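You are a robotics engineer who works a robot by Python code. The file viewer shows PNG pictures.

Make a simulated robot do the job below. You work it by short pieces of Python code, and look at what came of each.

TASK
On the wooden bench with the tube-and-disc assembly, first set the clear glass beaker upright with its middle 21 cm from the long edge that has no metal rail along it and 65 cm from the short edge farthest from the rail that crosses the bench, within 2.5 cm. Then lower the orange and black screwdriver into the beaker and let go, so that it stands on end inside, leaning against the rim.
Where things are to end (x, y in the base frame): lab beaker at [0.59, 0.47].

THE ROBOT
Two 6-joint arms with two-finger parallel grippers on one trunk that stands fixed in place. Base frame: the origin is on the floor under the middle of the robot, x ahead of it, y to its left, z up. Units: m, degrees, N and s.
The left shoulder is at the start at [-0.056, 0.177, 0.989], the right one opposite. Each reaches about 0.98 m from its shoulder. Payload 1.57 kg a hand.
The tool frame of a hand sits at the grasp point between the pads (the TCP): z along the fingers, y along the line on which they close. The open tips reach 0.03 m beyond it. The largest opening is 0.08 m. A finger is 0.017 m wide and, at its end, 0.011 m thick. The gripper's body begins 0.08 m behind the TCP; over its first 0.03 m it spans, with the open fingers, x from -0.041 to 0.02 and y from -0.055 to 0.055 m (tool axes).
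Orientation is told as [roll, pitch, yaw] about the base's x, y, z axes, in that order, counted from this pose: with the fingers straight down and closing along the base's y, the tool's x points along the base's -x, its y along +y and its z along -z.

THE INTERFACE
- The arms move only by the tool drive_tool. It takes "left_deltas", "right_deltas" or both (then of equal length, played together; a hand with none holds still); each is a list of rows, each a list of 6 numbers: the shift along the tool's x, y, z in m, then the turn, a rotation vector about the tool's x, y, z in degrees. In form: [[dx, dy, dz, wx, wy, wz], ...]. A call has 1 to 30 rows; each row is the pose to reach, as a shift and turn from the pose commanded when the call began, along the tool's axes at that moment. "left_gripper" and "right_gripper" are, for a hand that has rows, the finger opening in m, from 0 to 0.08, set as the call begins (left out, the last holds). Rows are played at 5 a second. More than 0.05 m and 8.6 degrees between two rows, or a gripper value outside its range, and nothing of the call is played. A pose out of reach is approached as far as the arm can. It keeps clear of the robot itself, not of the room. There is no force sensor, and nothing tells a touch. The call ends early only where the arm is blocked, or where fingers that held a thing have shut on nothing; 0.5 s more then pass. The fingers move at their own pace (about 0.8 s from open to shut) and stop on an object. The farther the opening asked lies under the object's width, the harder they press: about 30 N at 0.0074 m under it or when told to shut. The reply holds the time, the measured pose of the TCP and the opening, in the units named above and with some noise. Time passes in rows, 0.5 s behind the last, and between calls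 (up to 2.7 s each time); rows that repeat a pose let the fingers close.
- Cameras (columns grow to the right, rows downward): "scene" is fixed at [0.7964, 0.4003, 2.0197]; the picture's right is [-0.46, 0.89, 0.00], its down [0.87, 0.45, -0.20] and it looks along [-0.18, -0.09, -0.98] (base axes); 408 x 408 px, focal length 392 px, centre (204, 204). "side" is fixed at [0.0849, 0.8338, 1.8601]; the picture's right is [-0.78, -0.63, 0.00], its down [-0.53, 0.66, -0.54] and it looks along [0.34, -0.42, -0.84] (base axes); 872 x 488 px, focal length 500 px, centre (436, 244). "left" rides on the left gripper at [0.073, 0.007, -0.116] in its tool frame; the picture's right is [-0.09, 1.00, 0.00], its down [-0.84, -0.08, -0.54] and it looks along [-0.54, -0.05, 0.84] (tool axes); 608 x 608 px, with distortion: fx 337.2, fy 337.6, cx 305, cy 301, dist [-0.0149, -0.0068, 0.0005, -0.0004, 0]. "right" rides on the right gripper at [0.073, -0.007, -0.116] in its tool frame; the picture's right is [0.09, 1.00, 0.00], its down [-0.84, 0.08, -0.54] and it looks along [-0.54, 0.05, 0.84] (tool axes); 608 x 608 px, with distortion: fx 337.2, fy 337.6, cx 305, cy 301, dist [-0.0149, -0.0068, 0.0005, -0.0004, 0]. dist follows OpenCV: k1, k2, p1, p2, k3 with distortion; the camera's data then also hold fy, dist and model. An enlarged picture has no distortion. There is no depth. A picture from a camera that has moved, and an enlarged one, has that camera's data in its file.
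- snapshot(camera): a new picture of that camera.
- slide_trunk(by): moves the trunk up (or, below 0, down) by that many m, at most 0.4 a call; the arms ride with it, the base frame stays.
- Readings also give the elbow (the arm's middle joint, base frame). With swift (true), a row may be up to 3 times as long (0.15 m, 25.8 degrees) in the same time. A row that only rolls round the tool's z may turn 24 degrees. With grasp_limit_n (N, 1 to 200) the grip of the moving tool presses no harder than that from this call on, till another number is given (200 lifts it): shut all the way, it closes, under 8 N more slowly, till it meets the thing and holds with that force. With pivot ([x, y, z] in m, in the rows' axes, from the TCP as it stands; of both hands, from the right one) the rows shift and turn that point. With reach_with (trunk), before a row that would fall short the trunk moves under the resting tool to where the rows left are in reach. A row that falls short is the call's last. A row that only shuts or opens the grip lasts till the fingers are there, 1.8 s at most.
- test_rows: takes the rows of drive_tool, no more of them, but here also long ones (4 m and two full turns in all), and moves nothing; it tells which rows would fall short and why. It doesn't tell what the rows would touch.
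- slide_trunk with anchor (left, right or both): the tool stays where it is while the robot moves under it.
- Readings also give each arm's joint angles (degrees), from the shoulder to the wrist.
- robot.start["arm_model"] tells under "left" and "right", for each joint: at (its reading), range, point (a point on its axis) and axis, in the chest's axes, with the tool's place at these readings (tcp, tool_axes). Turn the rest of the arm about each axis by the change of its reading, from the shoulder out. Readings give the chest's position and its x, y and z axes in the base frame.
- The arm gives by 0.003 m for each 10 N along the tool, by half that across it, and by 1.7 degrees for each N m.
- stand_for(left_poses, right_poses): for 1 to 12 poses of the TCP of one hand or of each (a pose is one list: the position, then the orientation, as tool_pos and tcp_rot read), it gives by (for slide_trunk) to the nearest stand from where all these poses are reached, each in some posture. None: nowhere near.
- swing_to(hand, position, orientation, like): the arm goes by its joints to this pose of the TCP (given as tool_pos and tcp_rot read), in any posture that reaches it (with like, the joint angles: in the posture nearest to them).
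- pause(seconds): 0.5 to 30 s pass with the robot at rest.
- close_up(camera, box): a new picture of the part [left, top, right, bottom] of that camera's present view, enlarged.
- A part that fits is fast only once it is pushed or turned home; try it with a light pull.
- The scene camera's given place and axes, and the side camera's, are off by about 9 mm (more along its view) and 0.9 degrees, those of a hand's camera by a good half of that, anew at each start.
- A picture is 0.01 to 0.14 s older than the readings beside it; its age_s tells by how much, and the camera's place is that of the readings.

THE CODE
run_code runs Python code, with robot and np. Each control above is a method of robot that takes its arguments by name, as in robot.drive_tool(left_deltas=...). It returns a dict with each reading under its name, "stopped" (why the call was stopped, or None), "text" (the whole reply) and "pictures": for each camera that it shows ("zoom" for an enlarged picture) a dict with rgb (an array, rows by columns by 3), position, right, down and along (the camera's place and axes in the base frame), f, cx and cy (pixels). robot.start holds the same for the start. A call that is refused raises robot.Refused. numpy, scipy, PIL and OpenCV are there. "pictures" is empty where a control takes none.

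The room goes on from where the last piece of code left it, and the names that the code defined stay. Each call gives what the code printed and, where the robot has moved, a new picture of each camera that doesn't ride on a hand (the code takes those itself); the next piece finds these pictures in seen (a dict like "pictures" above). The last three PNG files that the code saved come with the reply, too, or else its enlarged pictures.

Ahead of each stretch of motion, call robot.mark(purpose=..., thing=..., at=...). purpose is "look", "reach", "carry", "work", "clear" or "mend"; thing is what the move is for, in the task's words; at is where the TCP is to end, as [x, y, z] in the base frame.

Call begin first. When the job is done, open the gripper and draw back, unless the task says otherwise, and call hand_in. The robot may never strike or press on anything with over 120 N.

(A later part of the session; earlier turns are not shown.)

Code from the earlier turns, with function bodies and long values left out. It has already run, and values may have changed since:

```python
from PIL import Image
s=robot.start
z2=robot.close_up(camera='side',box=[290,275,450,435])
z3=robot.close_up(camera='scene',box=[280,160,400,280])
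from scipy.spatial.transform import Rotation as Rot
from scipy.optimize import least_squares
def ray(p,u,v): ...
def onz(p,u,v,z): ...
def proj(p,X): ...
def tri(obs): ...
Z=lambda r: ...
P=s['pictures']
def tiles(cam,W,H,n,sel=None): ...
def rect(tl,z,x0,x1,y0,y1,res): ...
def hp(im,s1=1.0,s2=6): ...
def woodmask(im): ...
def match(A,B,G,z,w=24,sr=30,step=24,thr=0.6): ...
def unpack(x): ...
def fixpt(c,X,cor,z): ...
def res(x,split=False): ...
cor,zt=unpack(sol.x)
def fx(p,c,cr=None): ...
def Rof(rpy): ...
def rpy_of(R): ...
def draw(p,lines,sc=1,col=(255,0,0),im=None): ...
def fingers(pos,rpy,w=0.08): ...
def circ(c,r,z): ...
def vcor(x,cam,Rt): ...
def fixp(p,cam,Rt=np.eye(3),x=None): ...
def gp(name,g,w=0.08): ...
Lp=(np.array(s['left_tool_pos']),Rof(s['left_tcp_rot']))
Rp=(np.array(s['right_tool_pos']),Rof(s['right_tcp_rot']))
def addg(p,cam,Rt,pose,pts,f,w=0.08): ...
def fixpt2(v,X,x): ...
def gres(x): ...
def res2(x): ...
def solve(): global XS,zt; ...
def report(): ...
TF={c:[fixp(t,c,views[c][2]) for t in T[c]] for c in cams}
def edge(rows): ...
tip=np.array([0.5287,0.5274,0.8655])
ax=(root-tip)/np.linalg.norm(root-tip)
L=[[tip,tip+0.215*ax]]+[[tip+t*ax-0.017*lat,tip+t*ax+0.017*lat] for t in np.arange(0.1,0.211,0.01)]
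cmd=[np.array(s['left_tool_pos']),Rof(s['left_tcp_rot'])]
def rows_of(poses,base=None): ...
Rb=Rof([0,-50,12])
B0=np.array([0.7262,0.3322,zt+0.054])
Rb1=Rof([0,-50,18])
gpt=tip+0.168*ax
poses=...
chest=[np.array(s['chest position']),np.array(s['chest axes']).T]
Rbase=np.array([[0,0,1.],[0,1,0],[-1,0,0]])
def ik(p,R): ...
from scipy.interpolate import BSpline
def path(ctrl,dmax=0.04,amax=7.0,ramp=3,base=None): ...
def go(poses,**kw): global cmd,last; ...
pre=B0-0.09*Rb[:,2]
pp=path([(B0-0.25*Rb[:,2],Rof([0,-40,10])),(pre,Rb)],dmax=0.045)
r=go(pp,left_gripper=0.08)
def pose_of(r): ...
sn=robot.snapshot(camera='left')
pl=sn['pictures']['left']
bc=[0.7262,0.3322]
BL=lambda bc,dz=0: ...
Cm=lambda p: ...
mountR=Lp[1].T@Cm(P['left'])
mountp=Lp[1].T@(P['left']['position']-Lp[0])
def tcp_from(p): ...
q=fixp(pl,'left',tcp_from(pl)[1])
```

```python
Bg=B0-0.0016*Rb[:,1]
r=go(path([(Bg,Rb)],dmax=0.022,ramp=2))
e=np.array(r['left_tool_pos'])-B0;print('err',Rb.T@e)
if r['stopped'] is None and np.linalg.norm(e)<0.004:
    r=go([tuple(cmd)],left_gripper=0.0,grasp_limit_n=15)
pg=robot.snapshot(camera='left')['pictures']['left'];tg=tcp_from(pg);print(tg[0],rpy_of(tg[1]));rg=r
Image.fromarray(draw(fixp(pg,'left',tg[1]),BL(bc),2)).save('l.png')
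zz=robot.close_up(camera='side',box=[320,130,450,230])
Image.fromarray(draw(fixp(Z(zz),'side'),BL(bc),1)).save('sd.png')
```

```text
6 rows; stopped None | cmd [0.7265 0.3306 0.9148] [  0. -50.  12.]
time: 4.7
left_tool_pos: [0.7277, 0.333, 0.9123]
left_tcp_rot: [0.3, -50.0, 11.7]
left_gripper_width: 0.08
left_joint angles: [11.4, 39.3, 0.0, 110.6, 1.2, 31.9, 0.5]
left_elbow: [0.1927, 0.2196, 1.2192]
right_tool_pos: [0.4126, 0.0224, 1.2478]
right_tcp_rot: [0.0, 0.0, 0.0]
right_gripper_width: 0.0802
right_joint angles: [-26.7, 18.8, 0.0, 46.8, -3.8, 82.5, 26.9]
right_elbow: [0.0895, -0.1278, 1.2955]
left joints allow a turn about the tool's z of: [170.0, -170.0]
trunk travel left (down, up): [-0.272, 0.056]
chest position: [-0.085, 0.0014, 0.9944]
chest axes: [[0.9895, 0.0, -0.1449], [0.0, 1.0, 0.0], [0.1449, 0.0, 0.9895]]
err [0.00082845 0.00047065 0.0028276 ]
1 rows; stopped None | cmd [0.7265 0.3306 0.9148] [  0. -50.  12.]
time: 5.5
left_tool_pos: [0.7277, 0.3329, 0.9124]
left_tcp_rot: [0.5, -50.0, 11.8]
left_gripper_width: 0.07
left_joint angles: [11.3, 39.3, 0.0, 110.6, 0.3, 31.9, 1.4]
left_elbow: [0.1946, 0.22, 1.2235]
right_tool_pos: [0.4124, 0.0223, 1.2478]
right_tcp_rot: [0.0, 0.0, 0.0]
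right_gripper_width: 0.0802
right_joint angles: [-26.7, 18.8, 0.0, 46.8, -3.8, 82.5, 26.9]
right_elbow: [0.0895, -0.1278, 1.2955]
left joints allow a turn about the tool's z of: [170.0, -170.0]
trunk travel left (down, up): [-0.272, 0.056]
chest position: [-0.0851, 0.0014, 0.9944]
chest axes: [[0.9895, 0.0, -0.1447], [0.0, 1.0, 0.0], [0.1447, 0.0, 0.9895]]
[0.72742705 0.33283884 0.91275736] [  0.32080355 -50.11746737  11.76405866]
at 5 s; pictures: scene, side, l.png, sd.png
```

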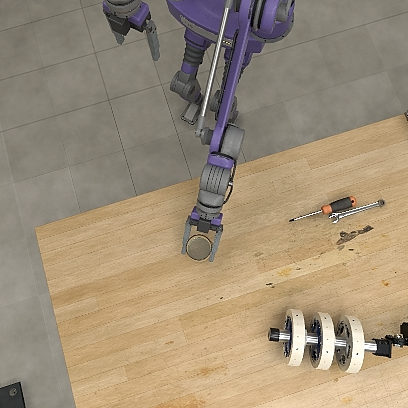

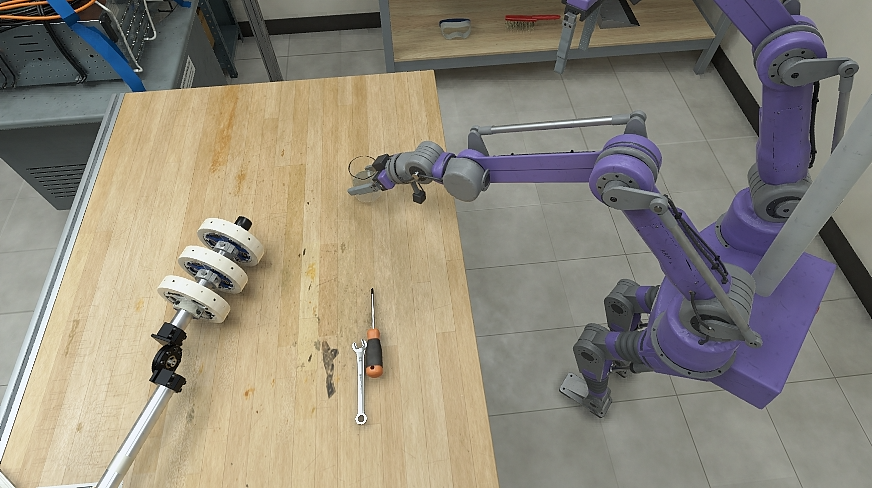

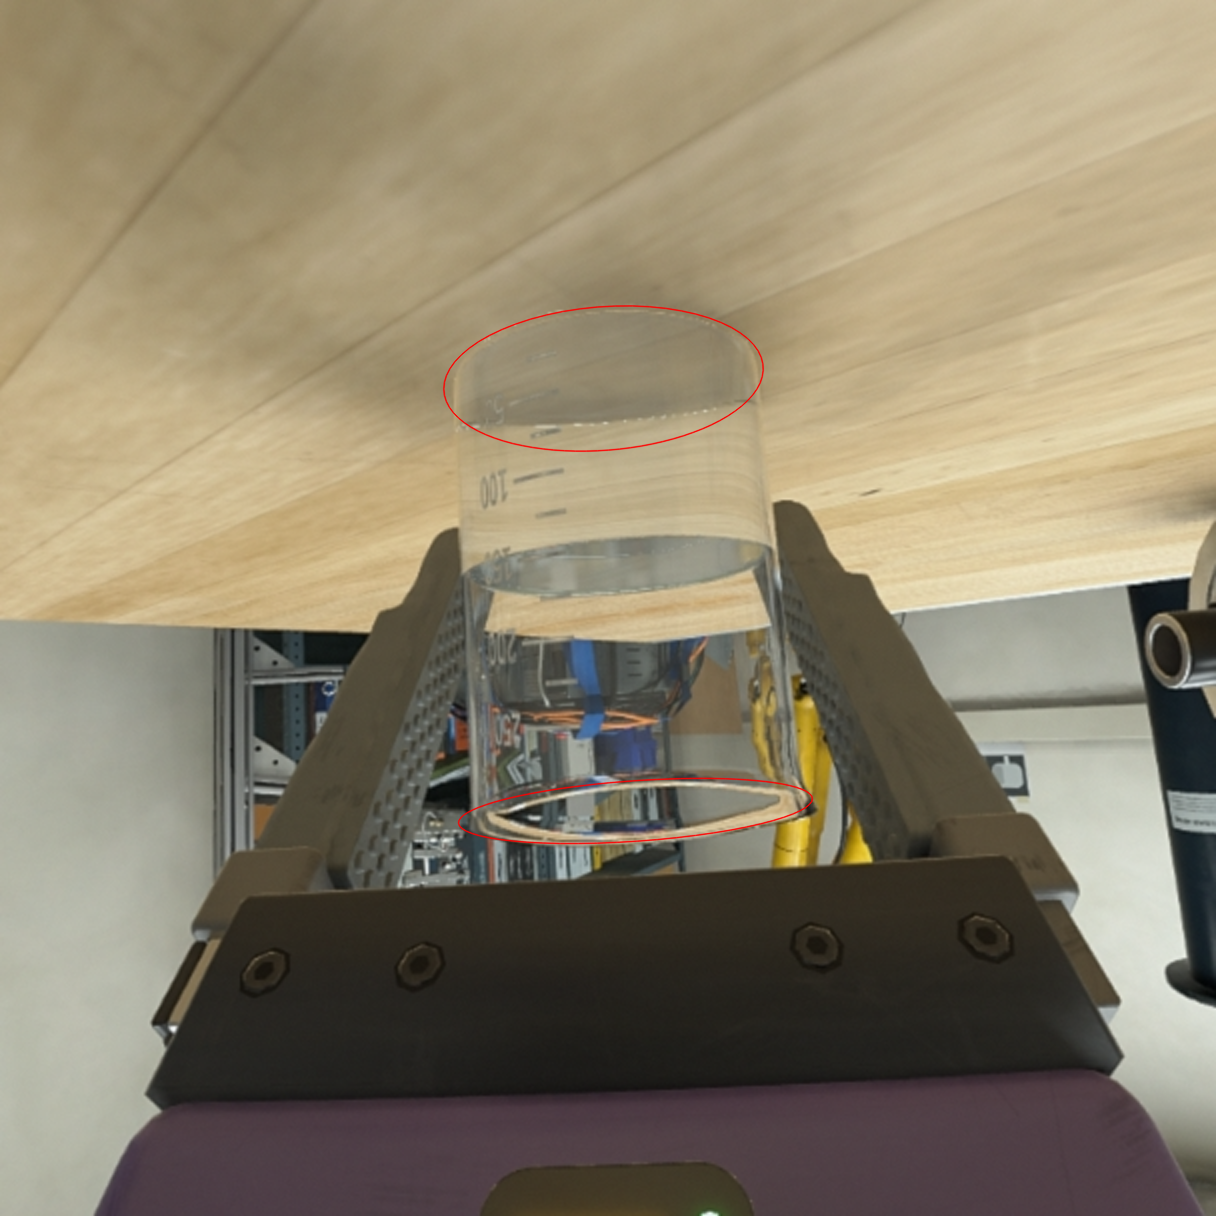

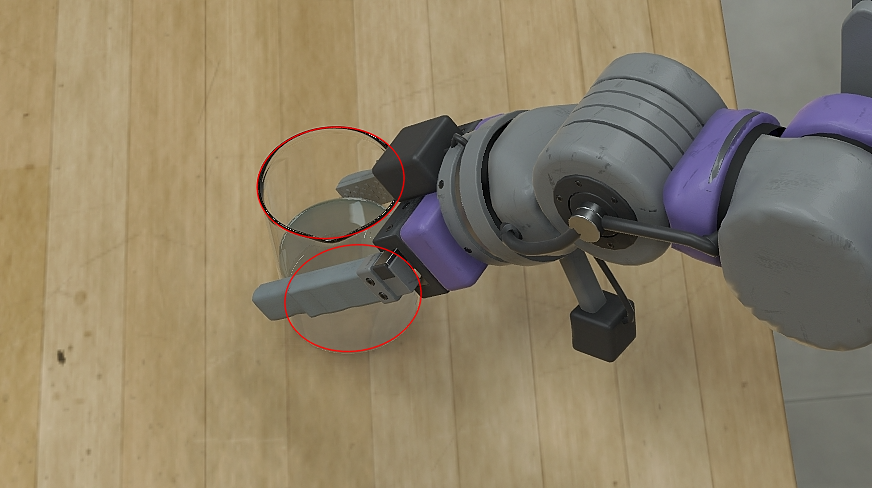

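```python
off=np.array(rg['left_tool_pos'])-cmd[0]
Bp=cmd[0]+np.array([0.587-0.7262,0.471-0.3326,0.0])
robot.mark(purpose='carry',thing='clear glass beaker',at=(Bp+off).round(4).tolist())
up=np.array([0,0,1.])
pp=path([(cmd[0]+0.04*up,Rb),(Bp+0.04*up,Rb1),(Bp,Rb1)],dmax=0.026,ramp=5)
print(np.array([p for p,_ in pp]).round(3))
r=go(pp)
pg2=robot.snapshot(camera='left')['pictures']['left'];tg2=tcp_from(pg2);print(tg2[0],rpy_of(tg2[1]))
bc=[0.587,0.471]
Image.fromarray(draw(fixp(pg2,'left',tg2[1]),BL(bc),2)).save('l.png')
zz=robot.close_up(camera='side',box=[320,200,450,300])
Image.fromarray(draw(fixp(Z(zz),'side'),BL(bc),1)).save('sd.png')
```

```text
[[0.726 0.331 0.919]
 [0.724 0.333 0.929]
 [0.715 0.342 0.941]
 [0.7   0.357 0.949]
 [0.683 0.374 0.953]
 [0.666 0.391 0.955]
 [0.648 0.409 0.955]
 [0.631 0.426 0.953]
 [0.614 0.443 0.949]
 [0.599 0.457 0.941]
 [0.59  0.466 0.929]
 [0.588 0.469 0.919]
 [0.587 0.469 0.915]]
13 rows; stopped None | cmd [0.5873 0.469  0.9148] [ -0. -50.  18.]
time: 8.4
left_tool_pos: [0.5868, 0.4714, 0.9125]
left_tcp_rot: [0.0, -50.0, 17.8]
left_gripper_width: 0.07
left_joint angles: [27.5, 27.6, 0.0, 122.3, 17.7, 33.7, -18.0]
left_elbow: [0.1278, 0.2498, 1.2686]
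right_tool_pos: [0.4126, 0.0225, 1.2478]
right_tcp_rot: [0.0, 0.0, 0.0]
right_gripper_width: 0.0802
right_joint angles: [-26.7, 18.8, 0.0, 46.8, -3.8, 82.5, 26.9]
right_elbow: [0.0895, -0.1278, 1.2955]
left joints allow a turn about the tool's z of: [150.0, -190.0]
trunk travel left (down, up): [-0.272, 0.056]
chest position: [-0.0849, 0.0015, 0.9944]
chest axes: [[0.9894, 0.0, -0.1449], [0.0, 1.0, -0.0001], [0.1449, 0.0001, 0.9894]]
[0.58799738 0.47070775 0.91360908] [ -0.1631167  -50.25151202  17.76938985]
at 8 s; pictures: scene, side, l.png, sd.png
```

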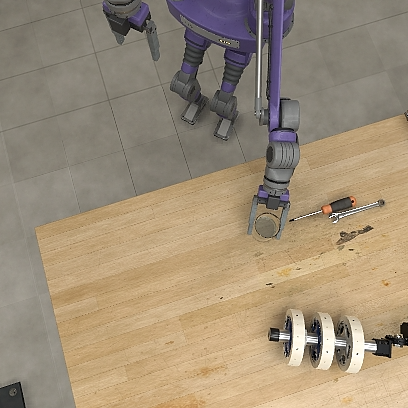

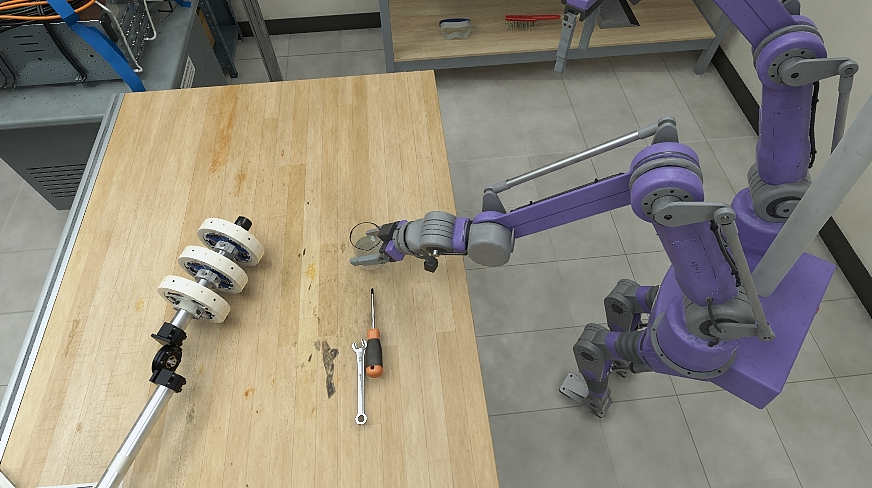

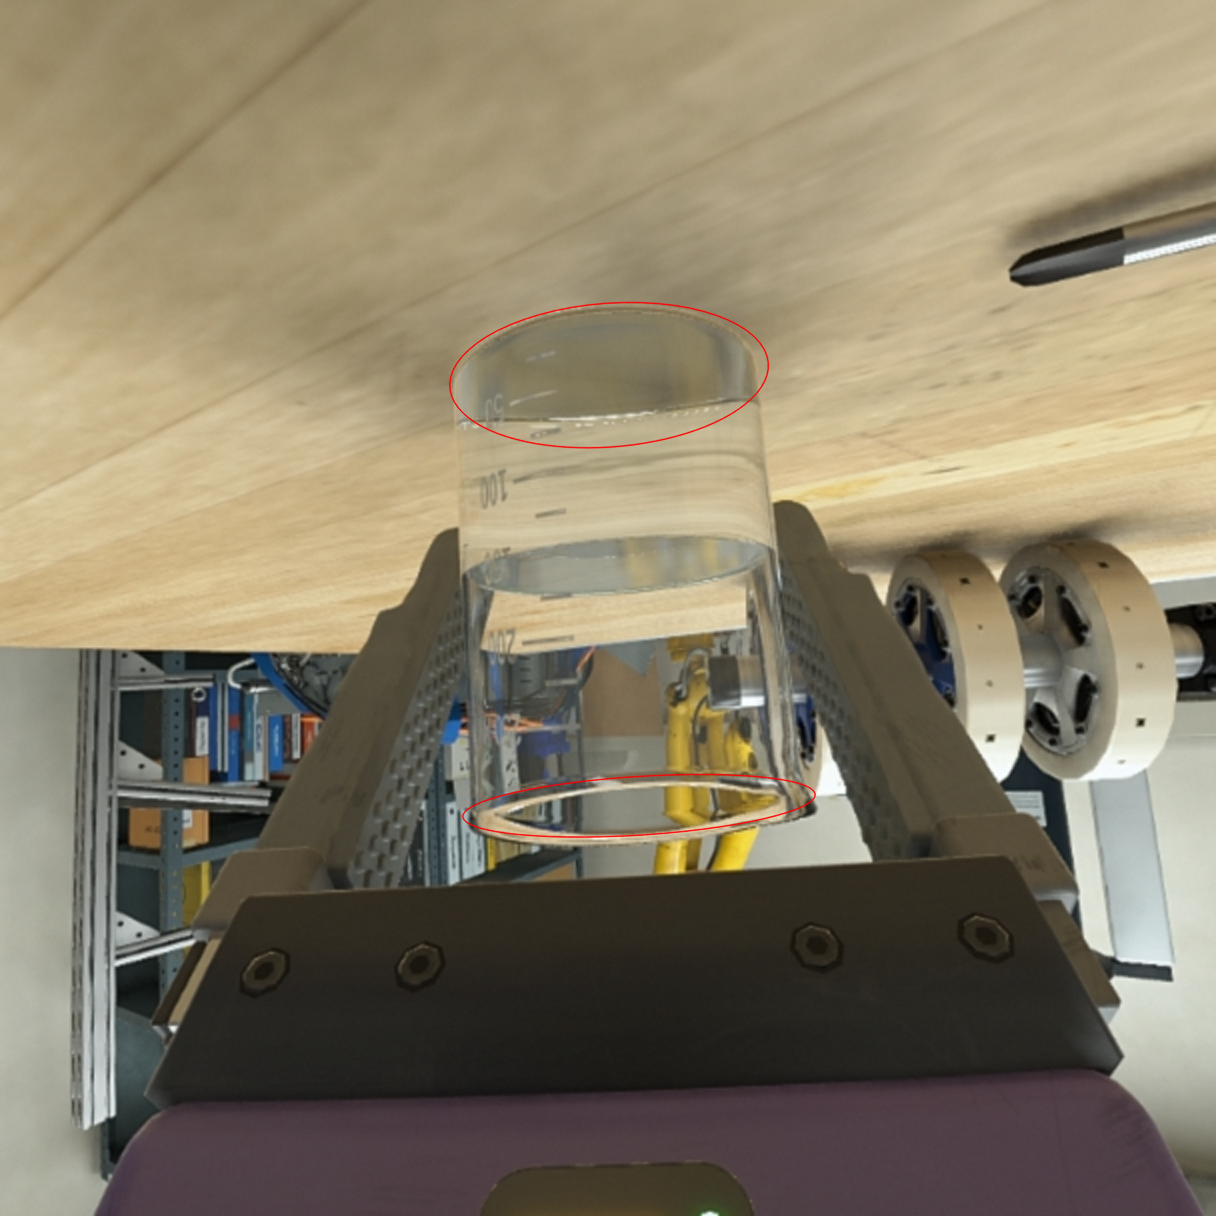

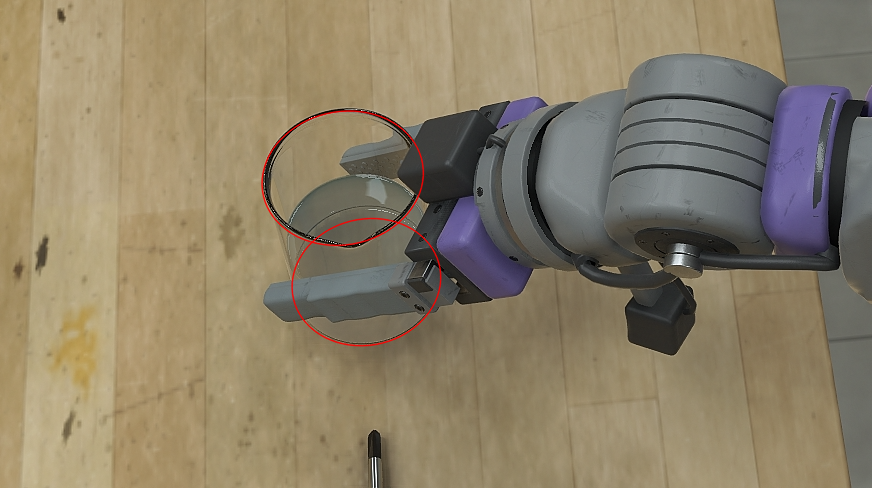

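```python
cmd=[np.array([0.5872,0.4712,0.9126]),Rof([0.1,-50.05,17.8])]
back=cmd[0]-0.095*cmd[1][:,2]
robot.mark(purpose='clear',thing='clear glass beaker',at=back.round(4).tolist())
r=go([tuple(cmd)],left_gripper=0.08)
assert r['left_gripper_width']>0.078
r=go(path([(back,cmd[1])],dmax=0.03,ramp=1.5))
Rs=Rof([0,0,-45.8]);gpt=tip+0.163*ax+[0,0,-0.001];print('gpt',gpt)
Sg=np.array([gpt[0],gpt[1],zt+0.008+0.03])
robot.mark(purpose='reach',thing='orange and black screwdriver',at=Sg.round(4).tolist())
pp=path([(np.array([0.44,0.47,1.03]),Rof([0,-40,5])),(Sg+[0,0,0.11],Rof([0,-5,-40])),(Sg+[0,0,0.045],Rs)],dmax=0.04,amax=8,ramp=2)
for p,R in pp:
    F=np.vstack(fingers(p,rpy_of(R)));print(p.round(3),ik(p,R),np.linalg.norm(F[:,:2]-bc,axis=1).min().round(3),F[:,2].min().round(3))
t=robot.test_rows(left_deltas=rows_of(pp))['text'];print(t)
assert 'every row' in t
r=go(pp,left_gripper=0.05)
ps=robot.snapshot(camera='left')['pictures']['left'];ts=tcp_from(ps);print(ts[0],rpy_of(ts[1]))
Image.fromarray(draw(fixp(ps,'left',ts[1]),L+BL(bc)+fingers(Sg,rpy_of(Rs),0.05),2)).save('l.png')
zz=robot.close_up(camera='scene',box=[240,150,390,300])
Image.fromarray(draw(fixp(Z(zz),'scene'),BL(bc)+fingers(r['left_tool_pos'],r['left_tcp_rot'],r['left_gripper_width']),3)).save('sd.png')
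```

```text
1 rows; stopped None | cmd [0.5872 0.4712 0.9126] [  0.1 -50.   17.8]
time: 9.0
left_tool_pos: [0.5869, 0.471, 0.9127]
left_tcp_rot: [0.1, -50.1, 18.2]
left_gripper_width: 0.0803
left_joint angles: [27.3, 27.6, 0.0, 122.3, 16.7, 33.6, -16.8]
left_elbow: [0.1268, 0.2505, 1.2694]
right_tool_pos: [0.4124, 0.0223, 1.2478]
right_tcp_rot: [0.0, 0.0, 0.0]
right_gripper_width: 0.0802
right_joint angles: [-26.7, 18.8, 0.0, 46.8, -3.8, 82.6, 26.9]
right_elbow: [0.0895, -0.1278, 1.2955]
left joints allow a turn about the tool's z of: [150.0, -190.0]
trunk travel left (down, up): [-0.272, 0.056]
chest position: [-0.0852, 0.0013, 0.9944]
chest axes: [[0.9895, 0.0, -0.1447], [0.0, 1.0, 0.0001], [0.1447, -0.0001, 0.9895]]
5 rows; stopped None | cmd [0.5179 0.4488 0.9736] [  0.1 -50.   17.8]
time: 10.5
left_tool_pos: [0.5174, 0.4478, 0.9756]
left_tcp_rot: [0.0, -50.1, 18.2]
left_gripper_width: 0.0803
left_joint angles: [29.2, 11.5, 0.0, 118.5, 19.4, 34.2, -20.1]
left_elbow: [0.054, 0.2109, 1.3139]
right_tool_pos: [0.4125, 0.0224, 1.2477]
right_tcp_rot: [0.0, 0.0, 0.0]
right_gripper_width: 0.0802
right_joint angles: [-26.7, 18.8, 0.0, 46.8, -3.8, 82.6, 26.9]
right_elbow: [0.0895, -0.1278, 1.2955]
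left joints allow a turn about the tool's z of: [150.0, -190.0]
trunk travel left (down, up): [-0.272, 0.056]
chest position: [-0.085, 0.0014, 0.9944]
chest axes: [[0.9895, 0.0, -0.1449], [0.0, 1.0, 0.0], [0.1449, 0.0, 0.9895]]
gpt [0.41543508 0.64390106 0.87744456]
[0.508 0.452 0.981] (0.394, array([ 31.,  10., 117.,  23.,  37., -25.])) 0.064 0.954
[0.486 0.462 0.996] (0.402, array([ 35.,   8., 113.,  28.,  43., -35.])) 0.079 0.968
[0.466 0.476 1.008] (0.419, array([ 39.,   8., 109.,  31.,  50., -44.])) 0.096 0.978
[0.451 0.493 1.016] (0.441, array([ 42.,   9., 105.,  32.,  57., -52.])) 0.112 0.985
[0.44  0.513 1.02 ] (0.465, array([ 44.,  12., 102.,  31.,  63., -58.])) 0.127 0.988
[0.433 0.533 1.021] (0.491, array([ 46.,  15.,  99.,  29.,  68., -64.])) 0.142 0.988
[0.428 0.555 1.02 ] (0.517, array([ 47.,  20.,  97.,  26.,  72., -69.])) 0.157 0.986
[0.425 0.576 1.016] (0.542, array([ 48.,  24.,  94.,  23.,  76., -74.])) 0.173 0.982
[0.422 0.597 1.01 ] (0.564, array([ 48.,  29.,  91.,  19.,  79., -79.])) 0.19 0.976
[0.419 0.617 0.999] (0.582, array([ 48.,  33.,  90.,  15.,  81., -84.])) 0.208 0.967
[0.417 0.633 0.983] (0.594, array([ 48.,  38.,  89.,  11.,  83., -89.])) 0.225 0.951
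[0.416 0.643 0.957] (0.595, array([ 47.,  40.,  92.,   7.,  84., -92.])) 0.237 0.927
[0.415 0.644 0.944] (0.592, array([ 47.,  41.,  93.,   6.,  84., -93.])) 0.238 0.914
every row is in reach
13 rows; stopped None | cmd [0.4154 0.6439 0.9438] [  0.    0.  -45.8]
time: 13.6
left_tool_pos: [0.4149, 0.6423, 0.9444]
left_tcp_rot: [0.1, 0.1, -45.8]
left_gripper_width: 0.0511
left_joint angles: [46.5, 40.7, 0.0, 93.1, 5.9, 84.1, -92.6]
left_elbow: [0.1318, 0.3392, 1.2224]
right_tool_pos: [0.4124, 0.0222, 1.2479]
right_tcp_rot: [0.0, 0.0, 0.0]
right_gripper_width: 0.0802
right_joint angles: [-26.7, 18.8, 0.0, 46.8, -3.8, 82.5, 26.9]
right_elbow: [0.0895, -0.1278, 1.2955]
left joints allow a turn about the tool's z of: [80.0, -260.0]
trunk travel left (down, up): [-0.272, 0.056]
chest position: [-0.0851, 0.0013, 0.9944]
chest axes: [[0.9895, 0.0, -0.1447], [0.0, 1.0, 0.0001], [0.1447, -0.0001, 0.9895]]
[0.41501634 0.6422096  0.94609089] [-3.02891736e-02  5.83624087e-02 -4.57811396e+01]
at 14 s; pictures: scene, side, l.png, sd.png
```

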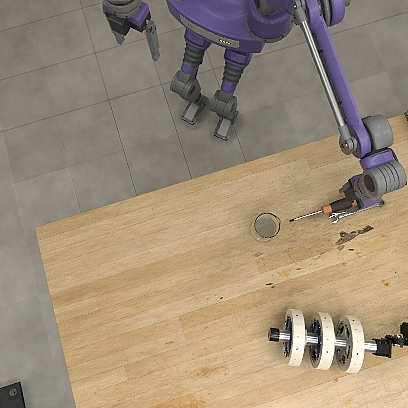

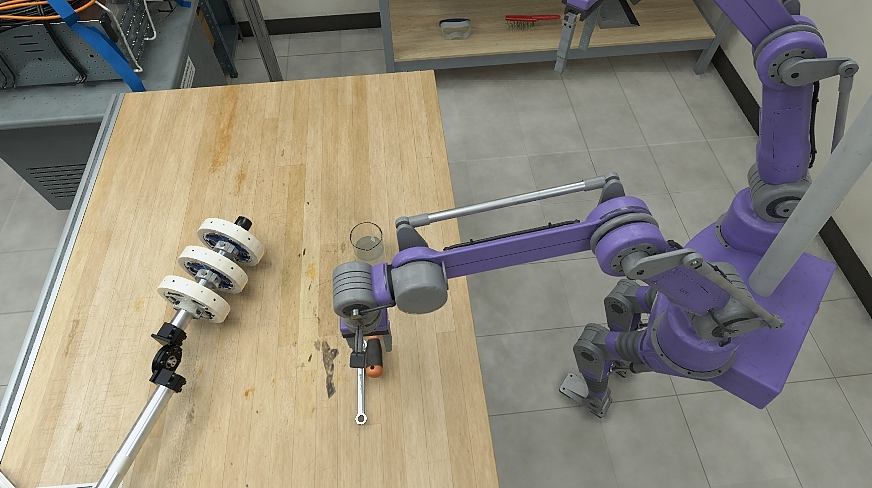

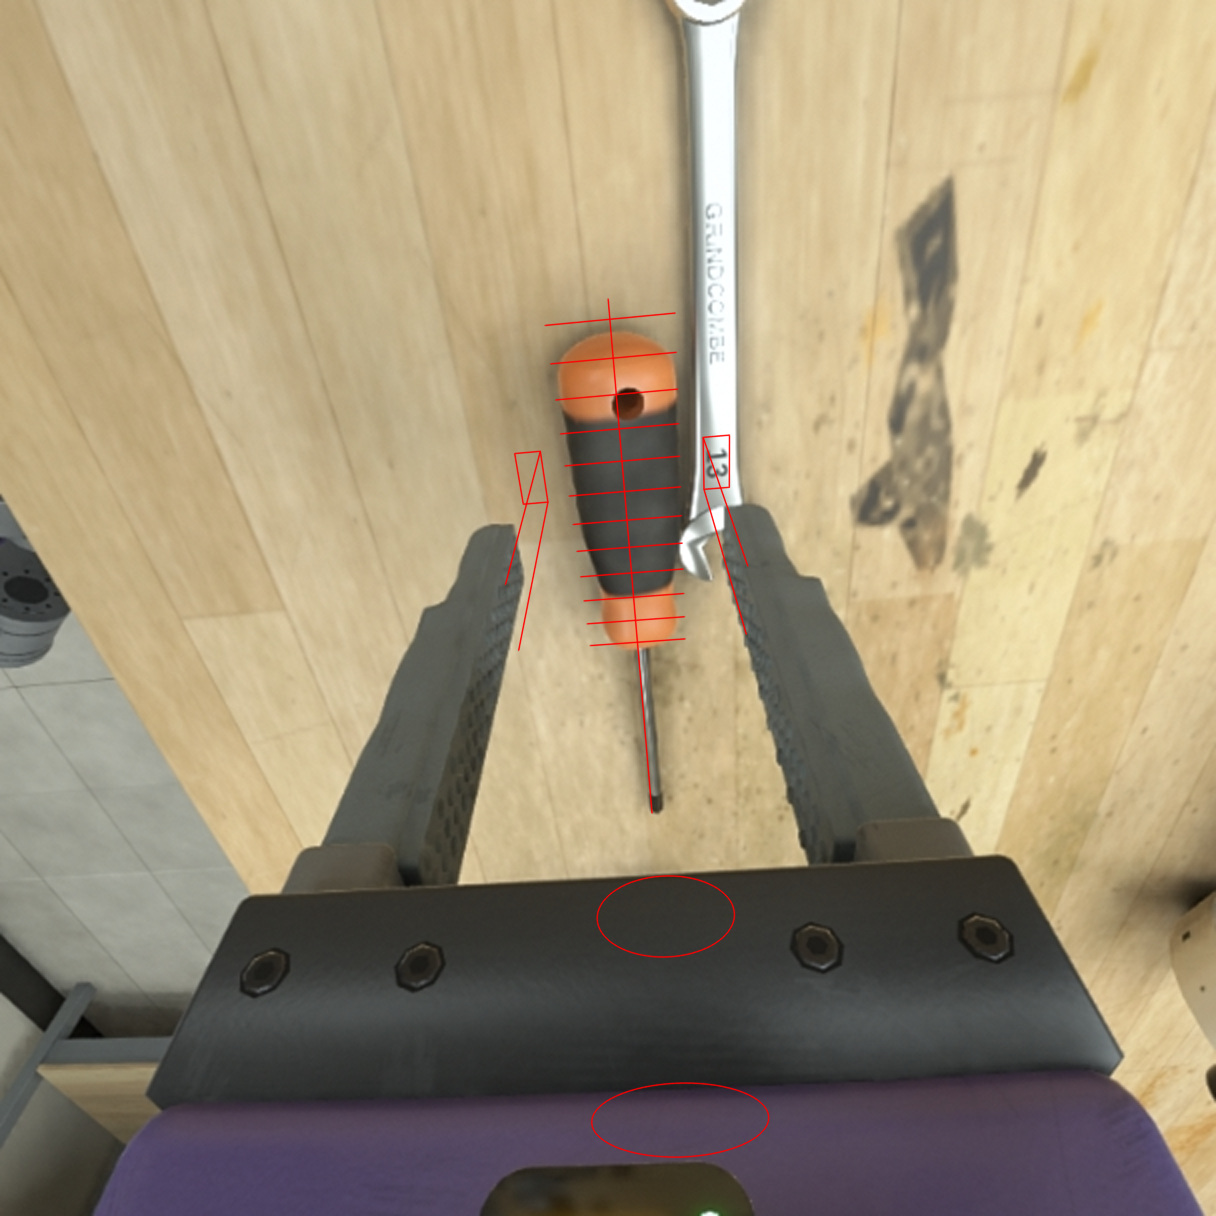

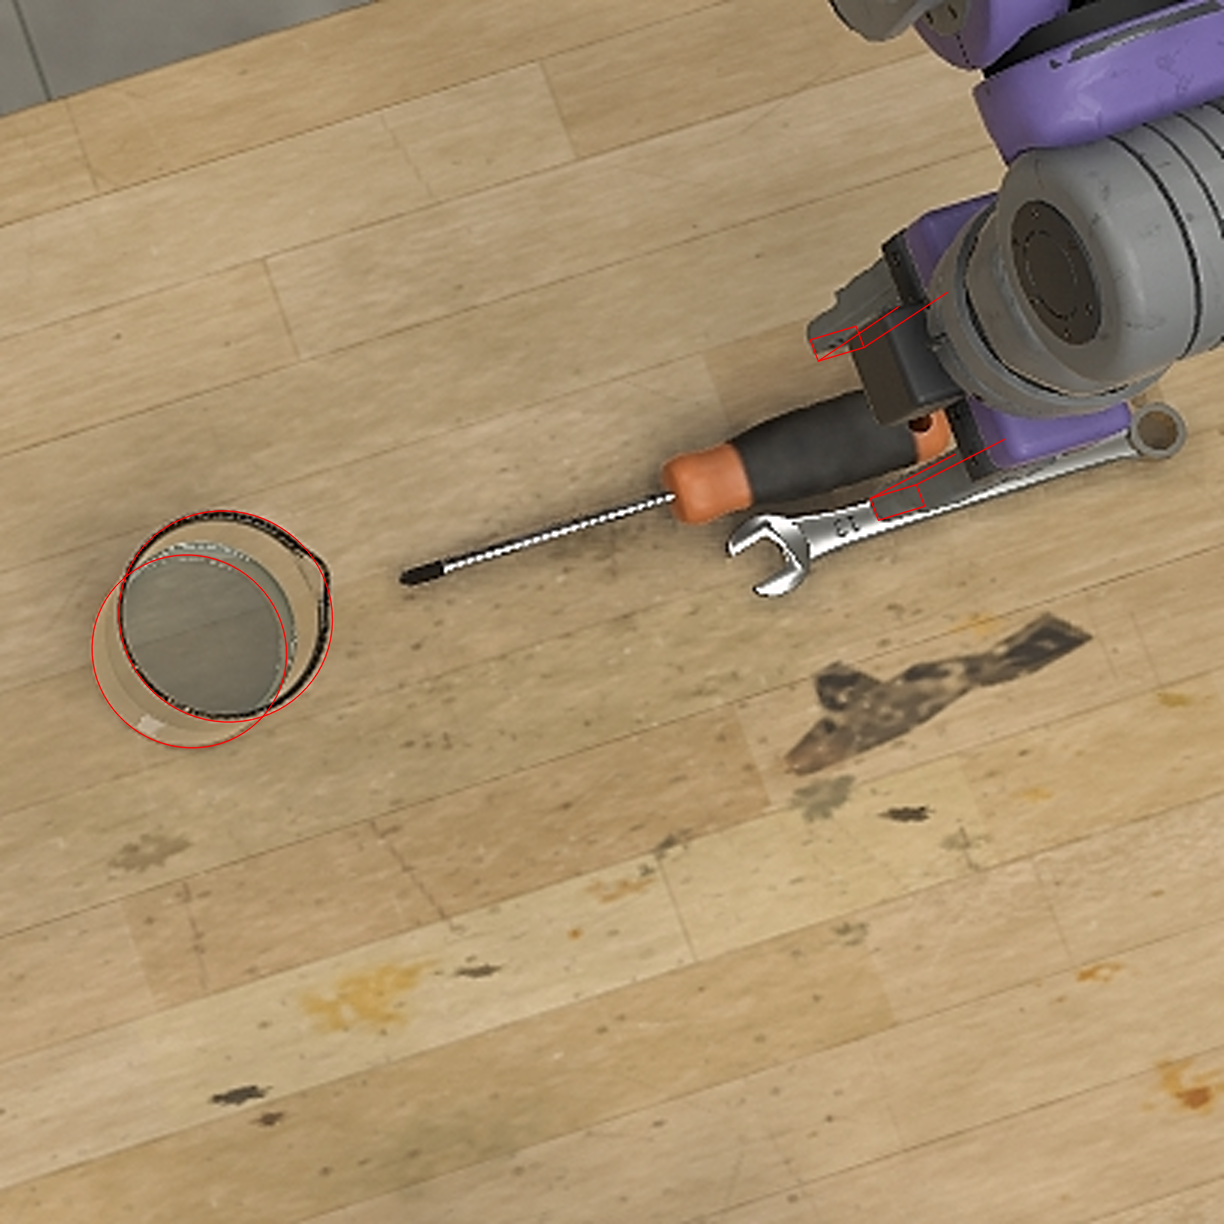

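```python
bc=np.array([0.5866,0.4702])
G3=(0.25,0.85,0.25,0.85,0.0007)
REF=rect(TF['side'],zt,*G3)
def locate(p):
    t=tcp_from(p);q=fixp(p,'left',t[1])
    m=match(rect([q],zt,*G3),REF,G3,zt,w=20,sr=14,step=14,thr=0.6)
    uv=proj(q,m[:,0])
    def mv(x):
        r_=Rot.from_rotvec(x[3:]);o=dict(q);o['position']=t[0]+x[:3]+r_.apply(q['position']-t[0])
        for k in('right','down','along'): o[k]=r_.apply(q[k])
        return o
    so=least_squares(lambda x:(proj(mv(x),m[:,1])-uv).ravel(),np.zeros(6),loss='cauchy',x_scale=0.01)
    pos=t[0]+so.x[:3];R=Rot.from_rotvec(so.x[3:]).as_matrix()@t[1]
    print(len(m),'matches',np.median(np.abs(so.fun)).round(2),pos.round(4),rpy_of(R).round(2))
    return mv(so.x),(pos,R)
qs,tsv=locate(ps)
print('13',tri([(fixp(Z(z2),'side'),407,257),(fixp(Z(z3),'scene'),217,186),(qs,717/2,463/2)]))
print('hole',tri([(fixp(Z(z2),'side'),443,282),(fixp(Z(z3),'scene'),247.5,141),(qs,628/2,403/2)]))
print('tip',tri([(fixp(Z(z2),'side'),443,40),(fixp(Z(z3),'scene'),30.5,207),(qs,657/2,813/2)]))
for u,v in((622,430),(626,490),(630,550),(641,625)):
    X=onz(qs,u/2,v/2,0.8775);print(X.round(4),((X-tip)@ax).round(4),(tsv[1].T@(X-tsv[0])).round(4))
```

```text
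516 matches 0.06 [0.4142 0.6404 0.9468] [ 4.000e-02  1.300e-01 -4.581e+01]
13 (array([0.4371, 0.6619, 0.8662]), [0.0003, 0.0004, 0.0002])
hole (array([0.3978, 0.6638, 0.8926]), [0.0002, 0.0002, 0.0002])
tip (array([0.5291, 0.5271, 0.8665]), [0.0004, 0.0006, 0.0004])
[0.4043 0.6538 0.8775] 0.1777 [0.0164 0.0022 0.0694]
[0.4172 0.6402 0.8775] 0.1591 [-0.0023  0.0019  0.0693]
[0.4314 0.6252 0.8775] 0.1385 [-0.023   0.0016  0.0693]
[0.453  0.6053 0.8775] 0.1092 [-0.0523  0.0032  0.0692]
at 14 s; pictures: none, as the robot has not moved
```

```python
cmd=[tsv[0].copy(),Rof([0,0.05,-45.8])]
tgt=cmd[0]+cmd[1]@[0.002,0.002,0.046]
r=go(path([(tgt,cmd[1])],dmax=0.018,ramp=2))
pa=robot.snapshot(camera='left')['pictures']['left'];qa,ta=locate(pa)
if r['stopped'] is None and abs(ta[0][2]-0.9)<0.0025:
    r=go([tuple(cmd)],left_gripper=0.0,grasp_limit_n=28)
pb=robot.snapshot(camera='left')['pictures']['left'];qb,tb=locate(pb)
Image.fromarray(np.hstack([draw(qa,L[:1],2)[200:950,300:950],draw(qb,L[:1],2)[200:950,300:950]])).save('l.png')
zz=robot.close_up(camera='side',box=[310,310,430,400])
Image.fromarray(Z(zz)['rgb']).save('sd.png')
```

```text
4 rows; stopped None | cmd [0.4143 0.6432 0.9009] [  0.    0.1 -45.8]
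time: 14.9
left_tool_pos: [0.4103, 0.6404, 0.9094]
left_tcp_rot: [-1.8, 0.1, -45.6]
left_gripper_width: 0.0511
left_joint angles: [46.5, 43.5, 0.0, 97.8, 6.0, 86.2, -92.5]
left_elbow: [0.1406, 0.3481, 1.2118]
right_tool_pos: [0.4104, 0.0184, 1.2486]
right_tcp_rot: [0.1, -0.1, 0.0]
right_gripper_width: 0.0802
right_joint angles: [-26.7, 18.7, 0.0, 46.9, -3.8, 82.6, 26.9]
right_elbow: [0.0895, -0.1278, 1.2955]
left joints allow a turn about the tool's z of: [80.0, -260.0]
trunk travel left (down, up): [-0.272, 0.056]
chest position: [-0.0877, -0.0027, 0.9935]
chest axes: [[0.9898, 0.0004, -0.1427], [0.0, 1.0, 0.0026], [0.1427, -0.0026, 0.9898]]
285 matches 0.08 [0.4087 0.6395 0.9121] [-1.880e+00 -3.000e-02 -4.566e+01]
286 matches 0.09 [0.4087 0.6395 0.9121] [-1.870e+00 -3.000e-02 -4.566e+01]
at 15 s; pictures: scene, side, l.png, sd.png
```

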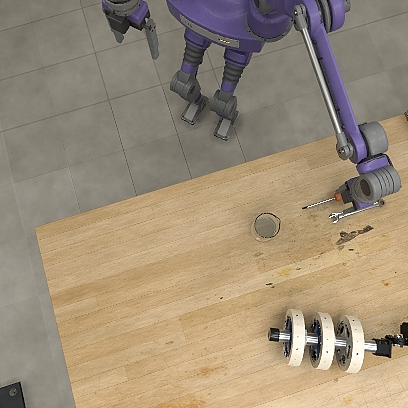

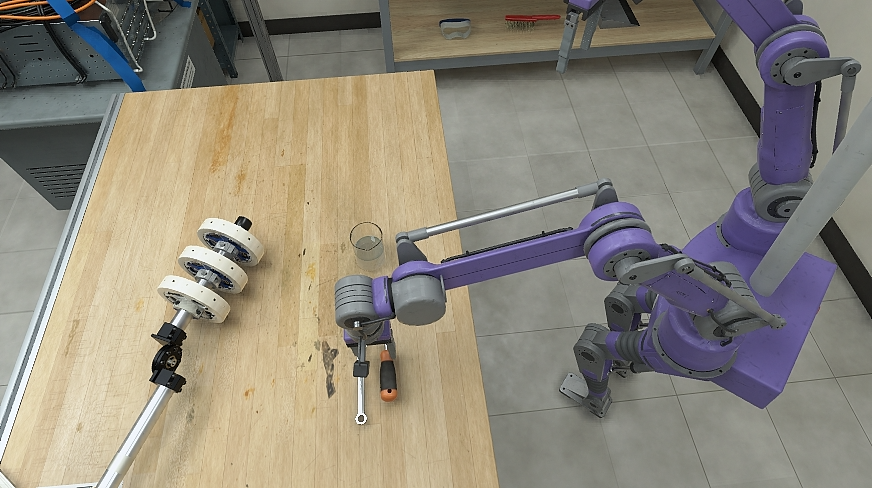

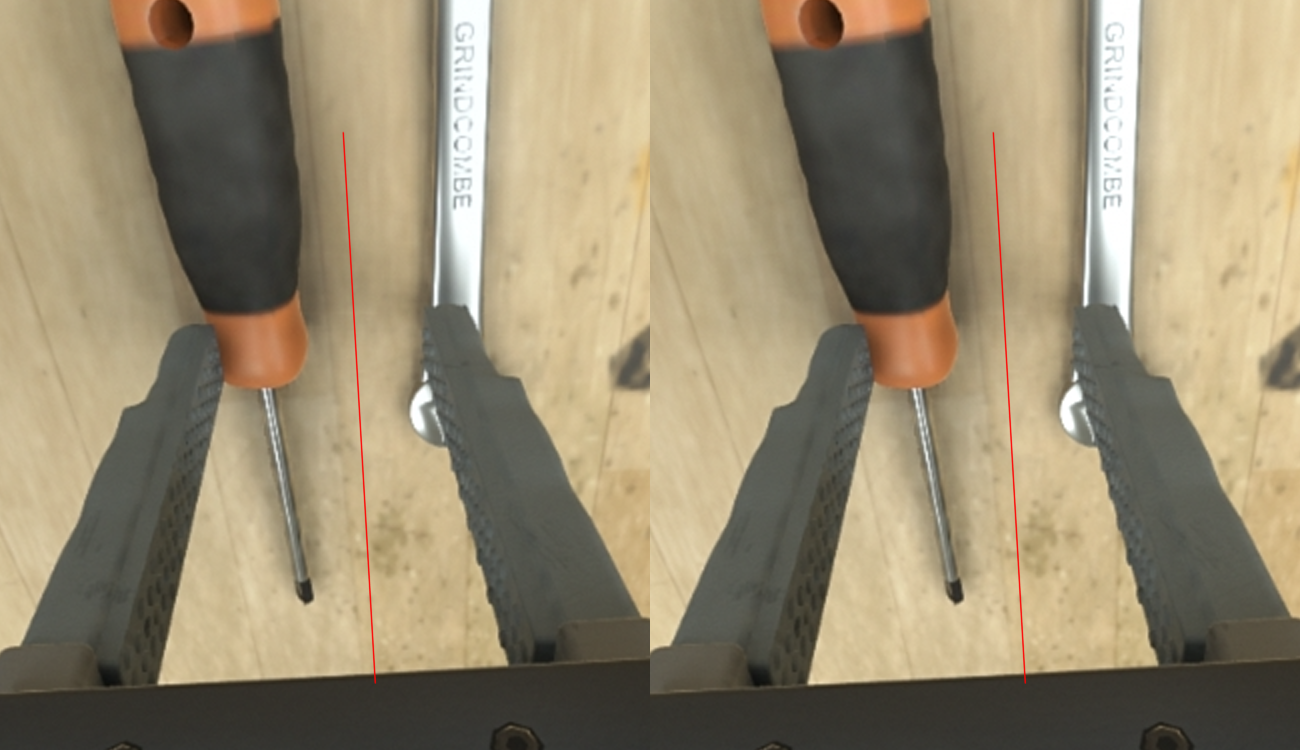

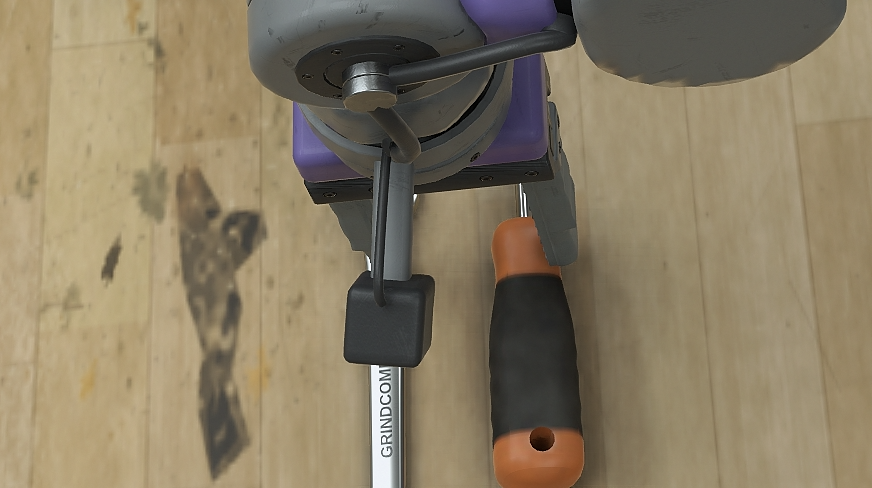

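```python
sdz=fixp(Z(zz),'side')
zc=robot.close_up(camera='scene',box=[295,170,375,250]);scz=fixp(Z(zc),'scene')
hole=tri([(sdz,541,439),(qb,(171+300)/2,(24+200)/2)]);print('hole',hole)
tip2=onz(qb,(307+300)/2,(604+200)/2,0.8655);print('tip',tip2)
for u,v,z in((210,120,0.8775),(230,200,0.8772),(262,345,0.8745)):
    print(onz(qb,(u+300)/2,(v+200)/2,z).round(4))
h2=onz(sdz,535.5,400,0.8775);print(h2)
ax2=(h2-tip2)/np.linalg.norm(h2-tip2);print(ax2,np.degrees(np.arctan2(-ax2[1],-ax2[0])))
def SL(tip,ax):
    lat=np.cross(ax,[0,0,1]);lat/=np.linalg.norm(lat)
    return [[tip,tip+0.205*ax]]+[[tip+t*ax-0.017*lat,tip+t*ax+0.017*lat] for t in (0.1,0.163,0.205)]
Image.fromarray(draw(scz,SL(tip2,ax2),2)).save('a.png')
Image.fromarray(draw(qb,SL(tip2,ax2),2)).save('l.png')
```

```text
hole (array([0.3409, 0.677 , 0.8932]), [0.0002, 0.0002])
tip [0.47823427 0.54571371 0.8655    ]
[0.3557 0.6637 0.8775]
[0.3694 0.6521 0.8772]
[0.3988 0.6251 0.8745]
[0.35596503 0.66542493 0.8775    ]
[-0.71279126  0.69787875  0.06995623] -44.39433569808055
at 15 s; pictures: a.png, l.png
```

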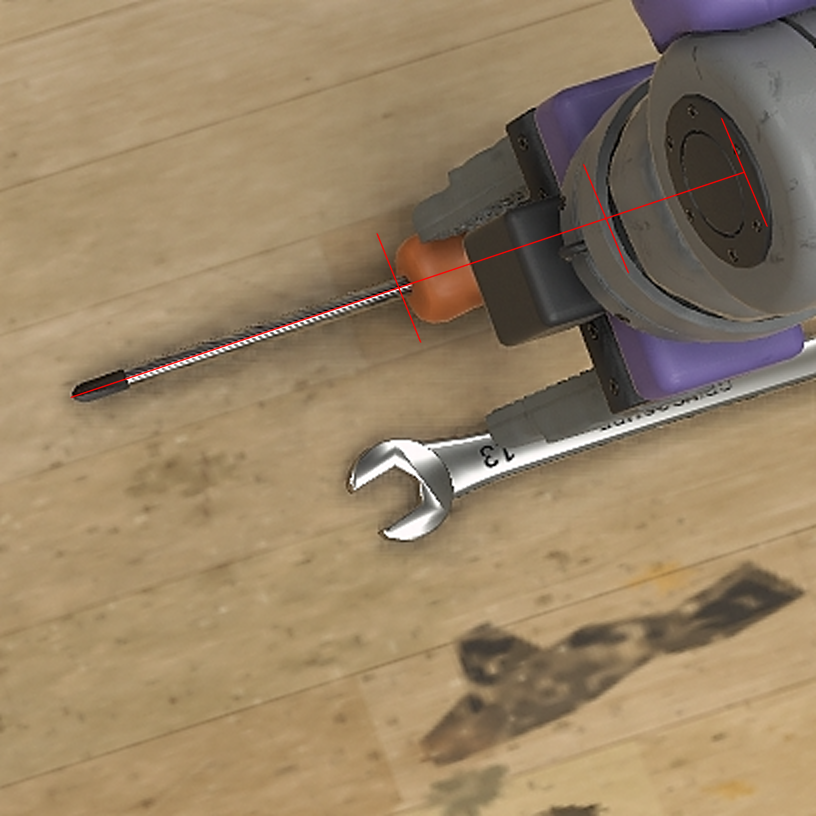

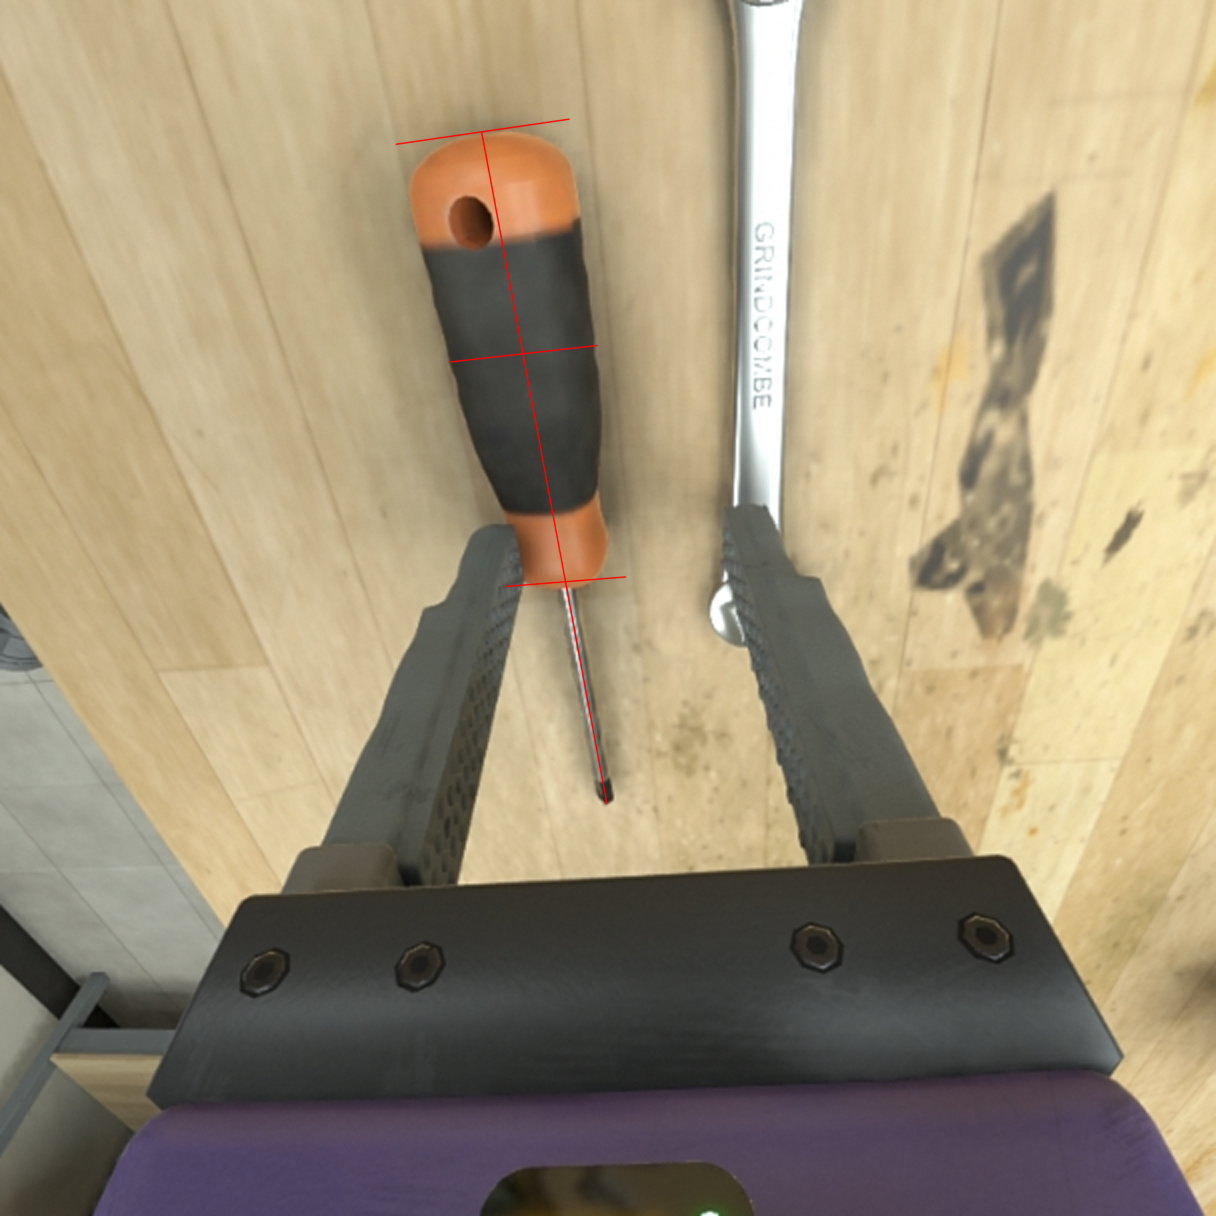

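```python
g2=tip2+0.160*ax2;Rs=Rof([0,0,-44.4])
robot.mark(purpose='mend',thing='orange and black screwdriver',at=[round(g2[0],4),round(g2[1],4),0.897])
hv=np.array([g2[0],g2[1],0.938])
r=go(path([(cmd[0]+[0,0,0.045],cmd[1]),(hv,Rs)],dmax=0.024,ramp=1.5),left_gripper=0.056)
pb=robot.snapshot(camera='left')['pictures']['left'];qb,tb=locate(pb)
Image.fromarray(draw(qb,SL(tip2,ax2),2)).save('l.png')
```

```text
5 rows; stopped None | cmd [0.3642 0.6574 0.938 ] [  0.    0.  -44.4]
time: 16.4
left_tool_pos: [0.3662, 0.6592, 0.9366]
left_tcp_rot: [0.0, 0.1, -44.2]
left_gripper_width: 0.0559
left_joint angles: [50.8, 37.4, 0.0, 98.3, 6.4, 84.7, -95.3]
left_elbow: [0.1137, 0.3357, 1.241]
right_tool_pos: [0.4133, 0.0224, 1.2484]
right_tcp_rot: [0.0, 0.0, 0.0]
right_gripper_width: 0.0802
right_joint angles: [-26.7, 18.8, 0.0, 46.8, -3.8, 82.5, 26.9]
right_elbow: [0.0895, -0.1278, 1.2955]
left joints allow a turn about the tool's z of: [70.0, -260.0]
trunk travel left (down, up): [-0.272, 0.056]
chest position: [-0.084, -0.0003, 0.9924]
chest axes: [[0.9895, 0.0, -0.1448], [0.0, 1.0, -0.0001], [0.1448, 0.0001, 0.9895]]
354 matches 0.07 [0.3649 0.6573 0.9385] [-3.000e-02  2.000e-02 -4.423e+01]
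at 16 s; pictures: scene, side, l.png
```

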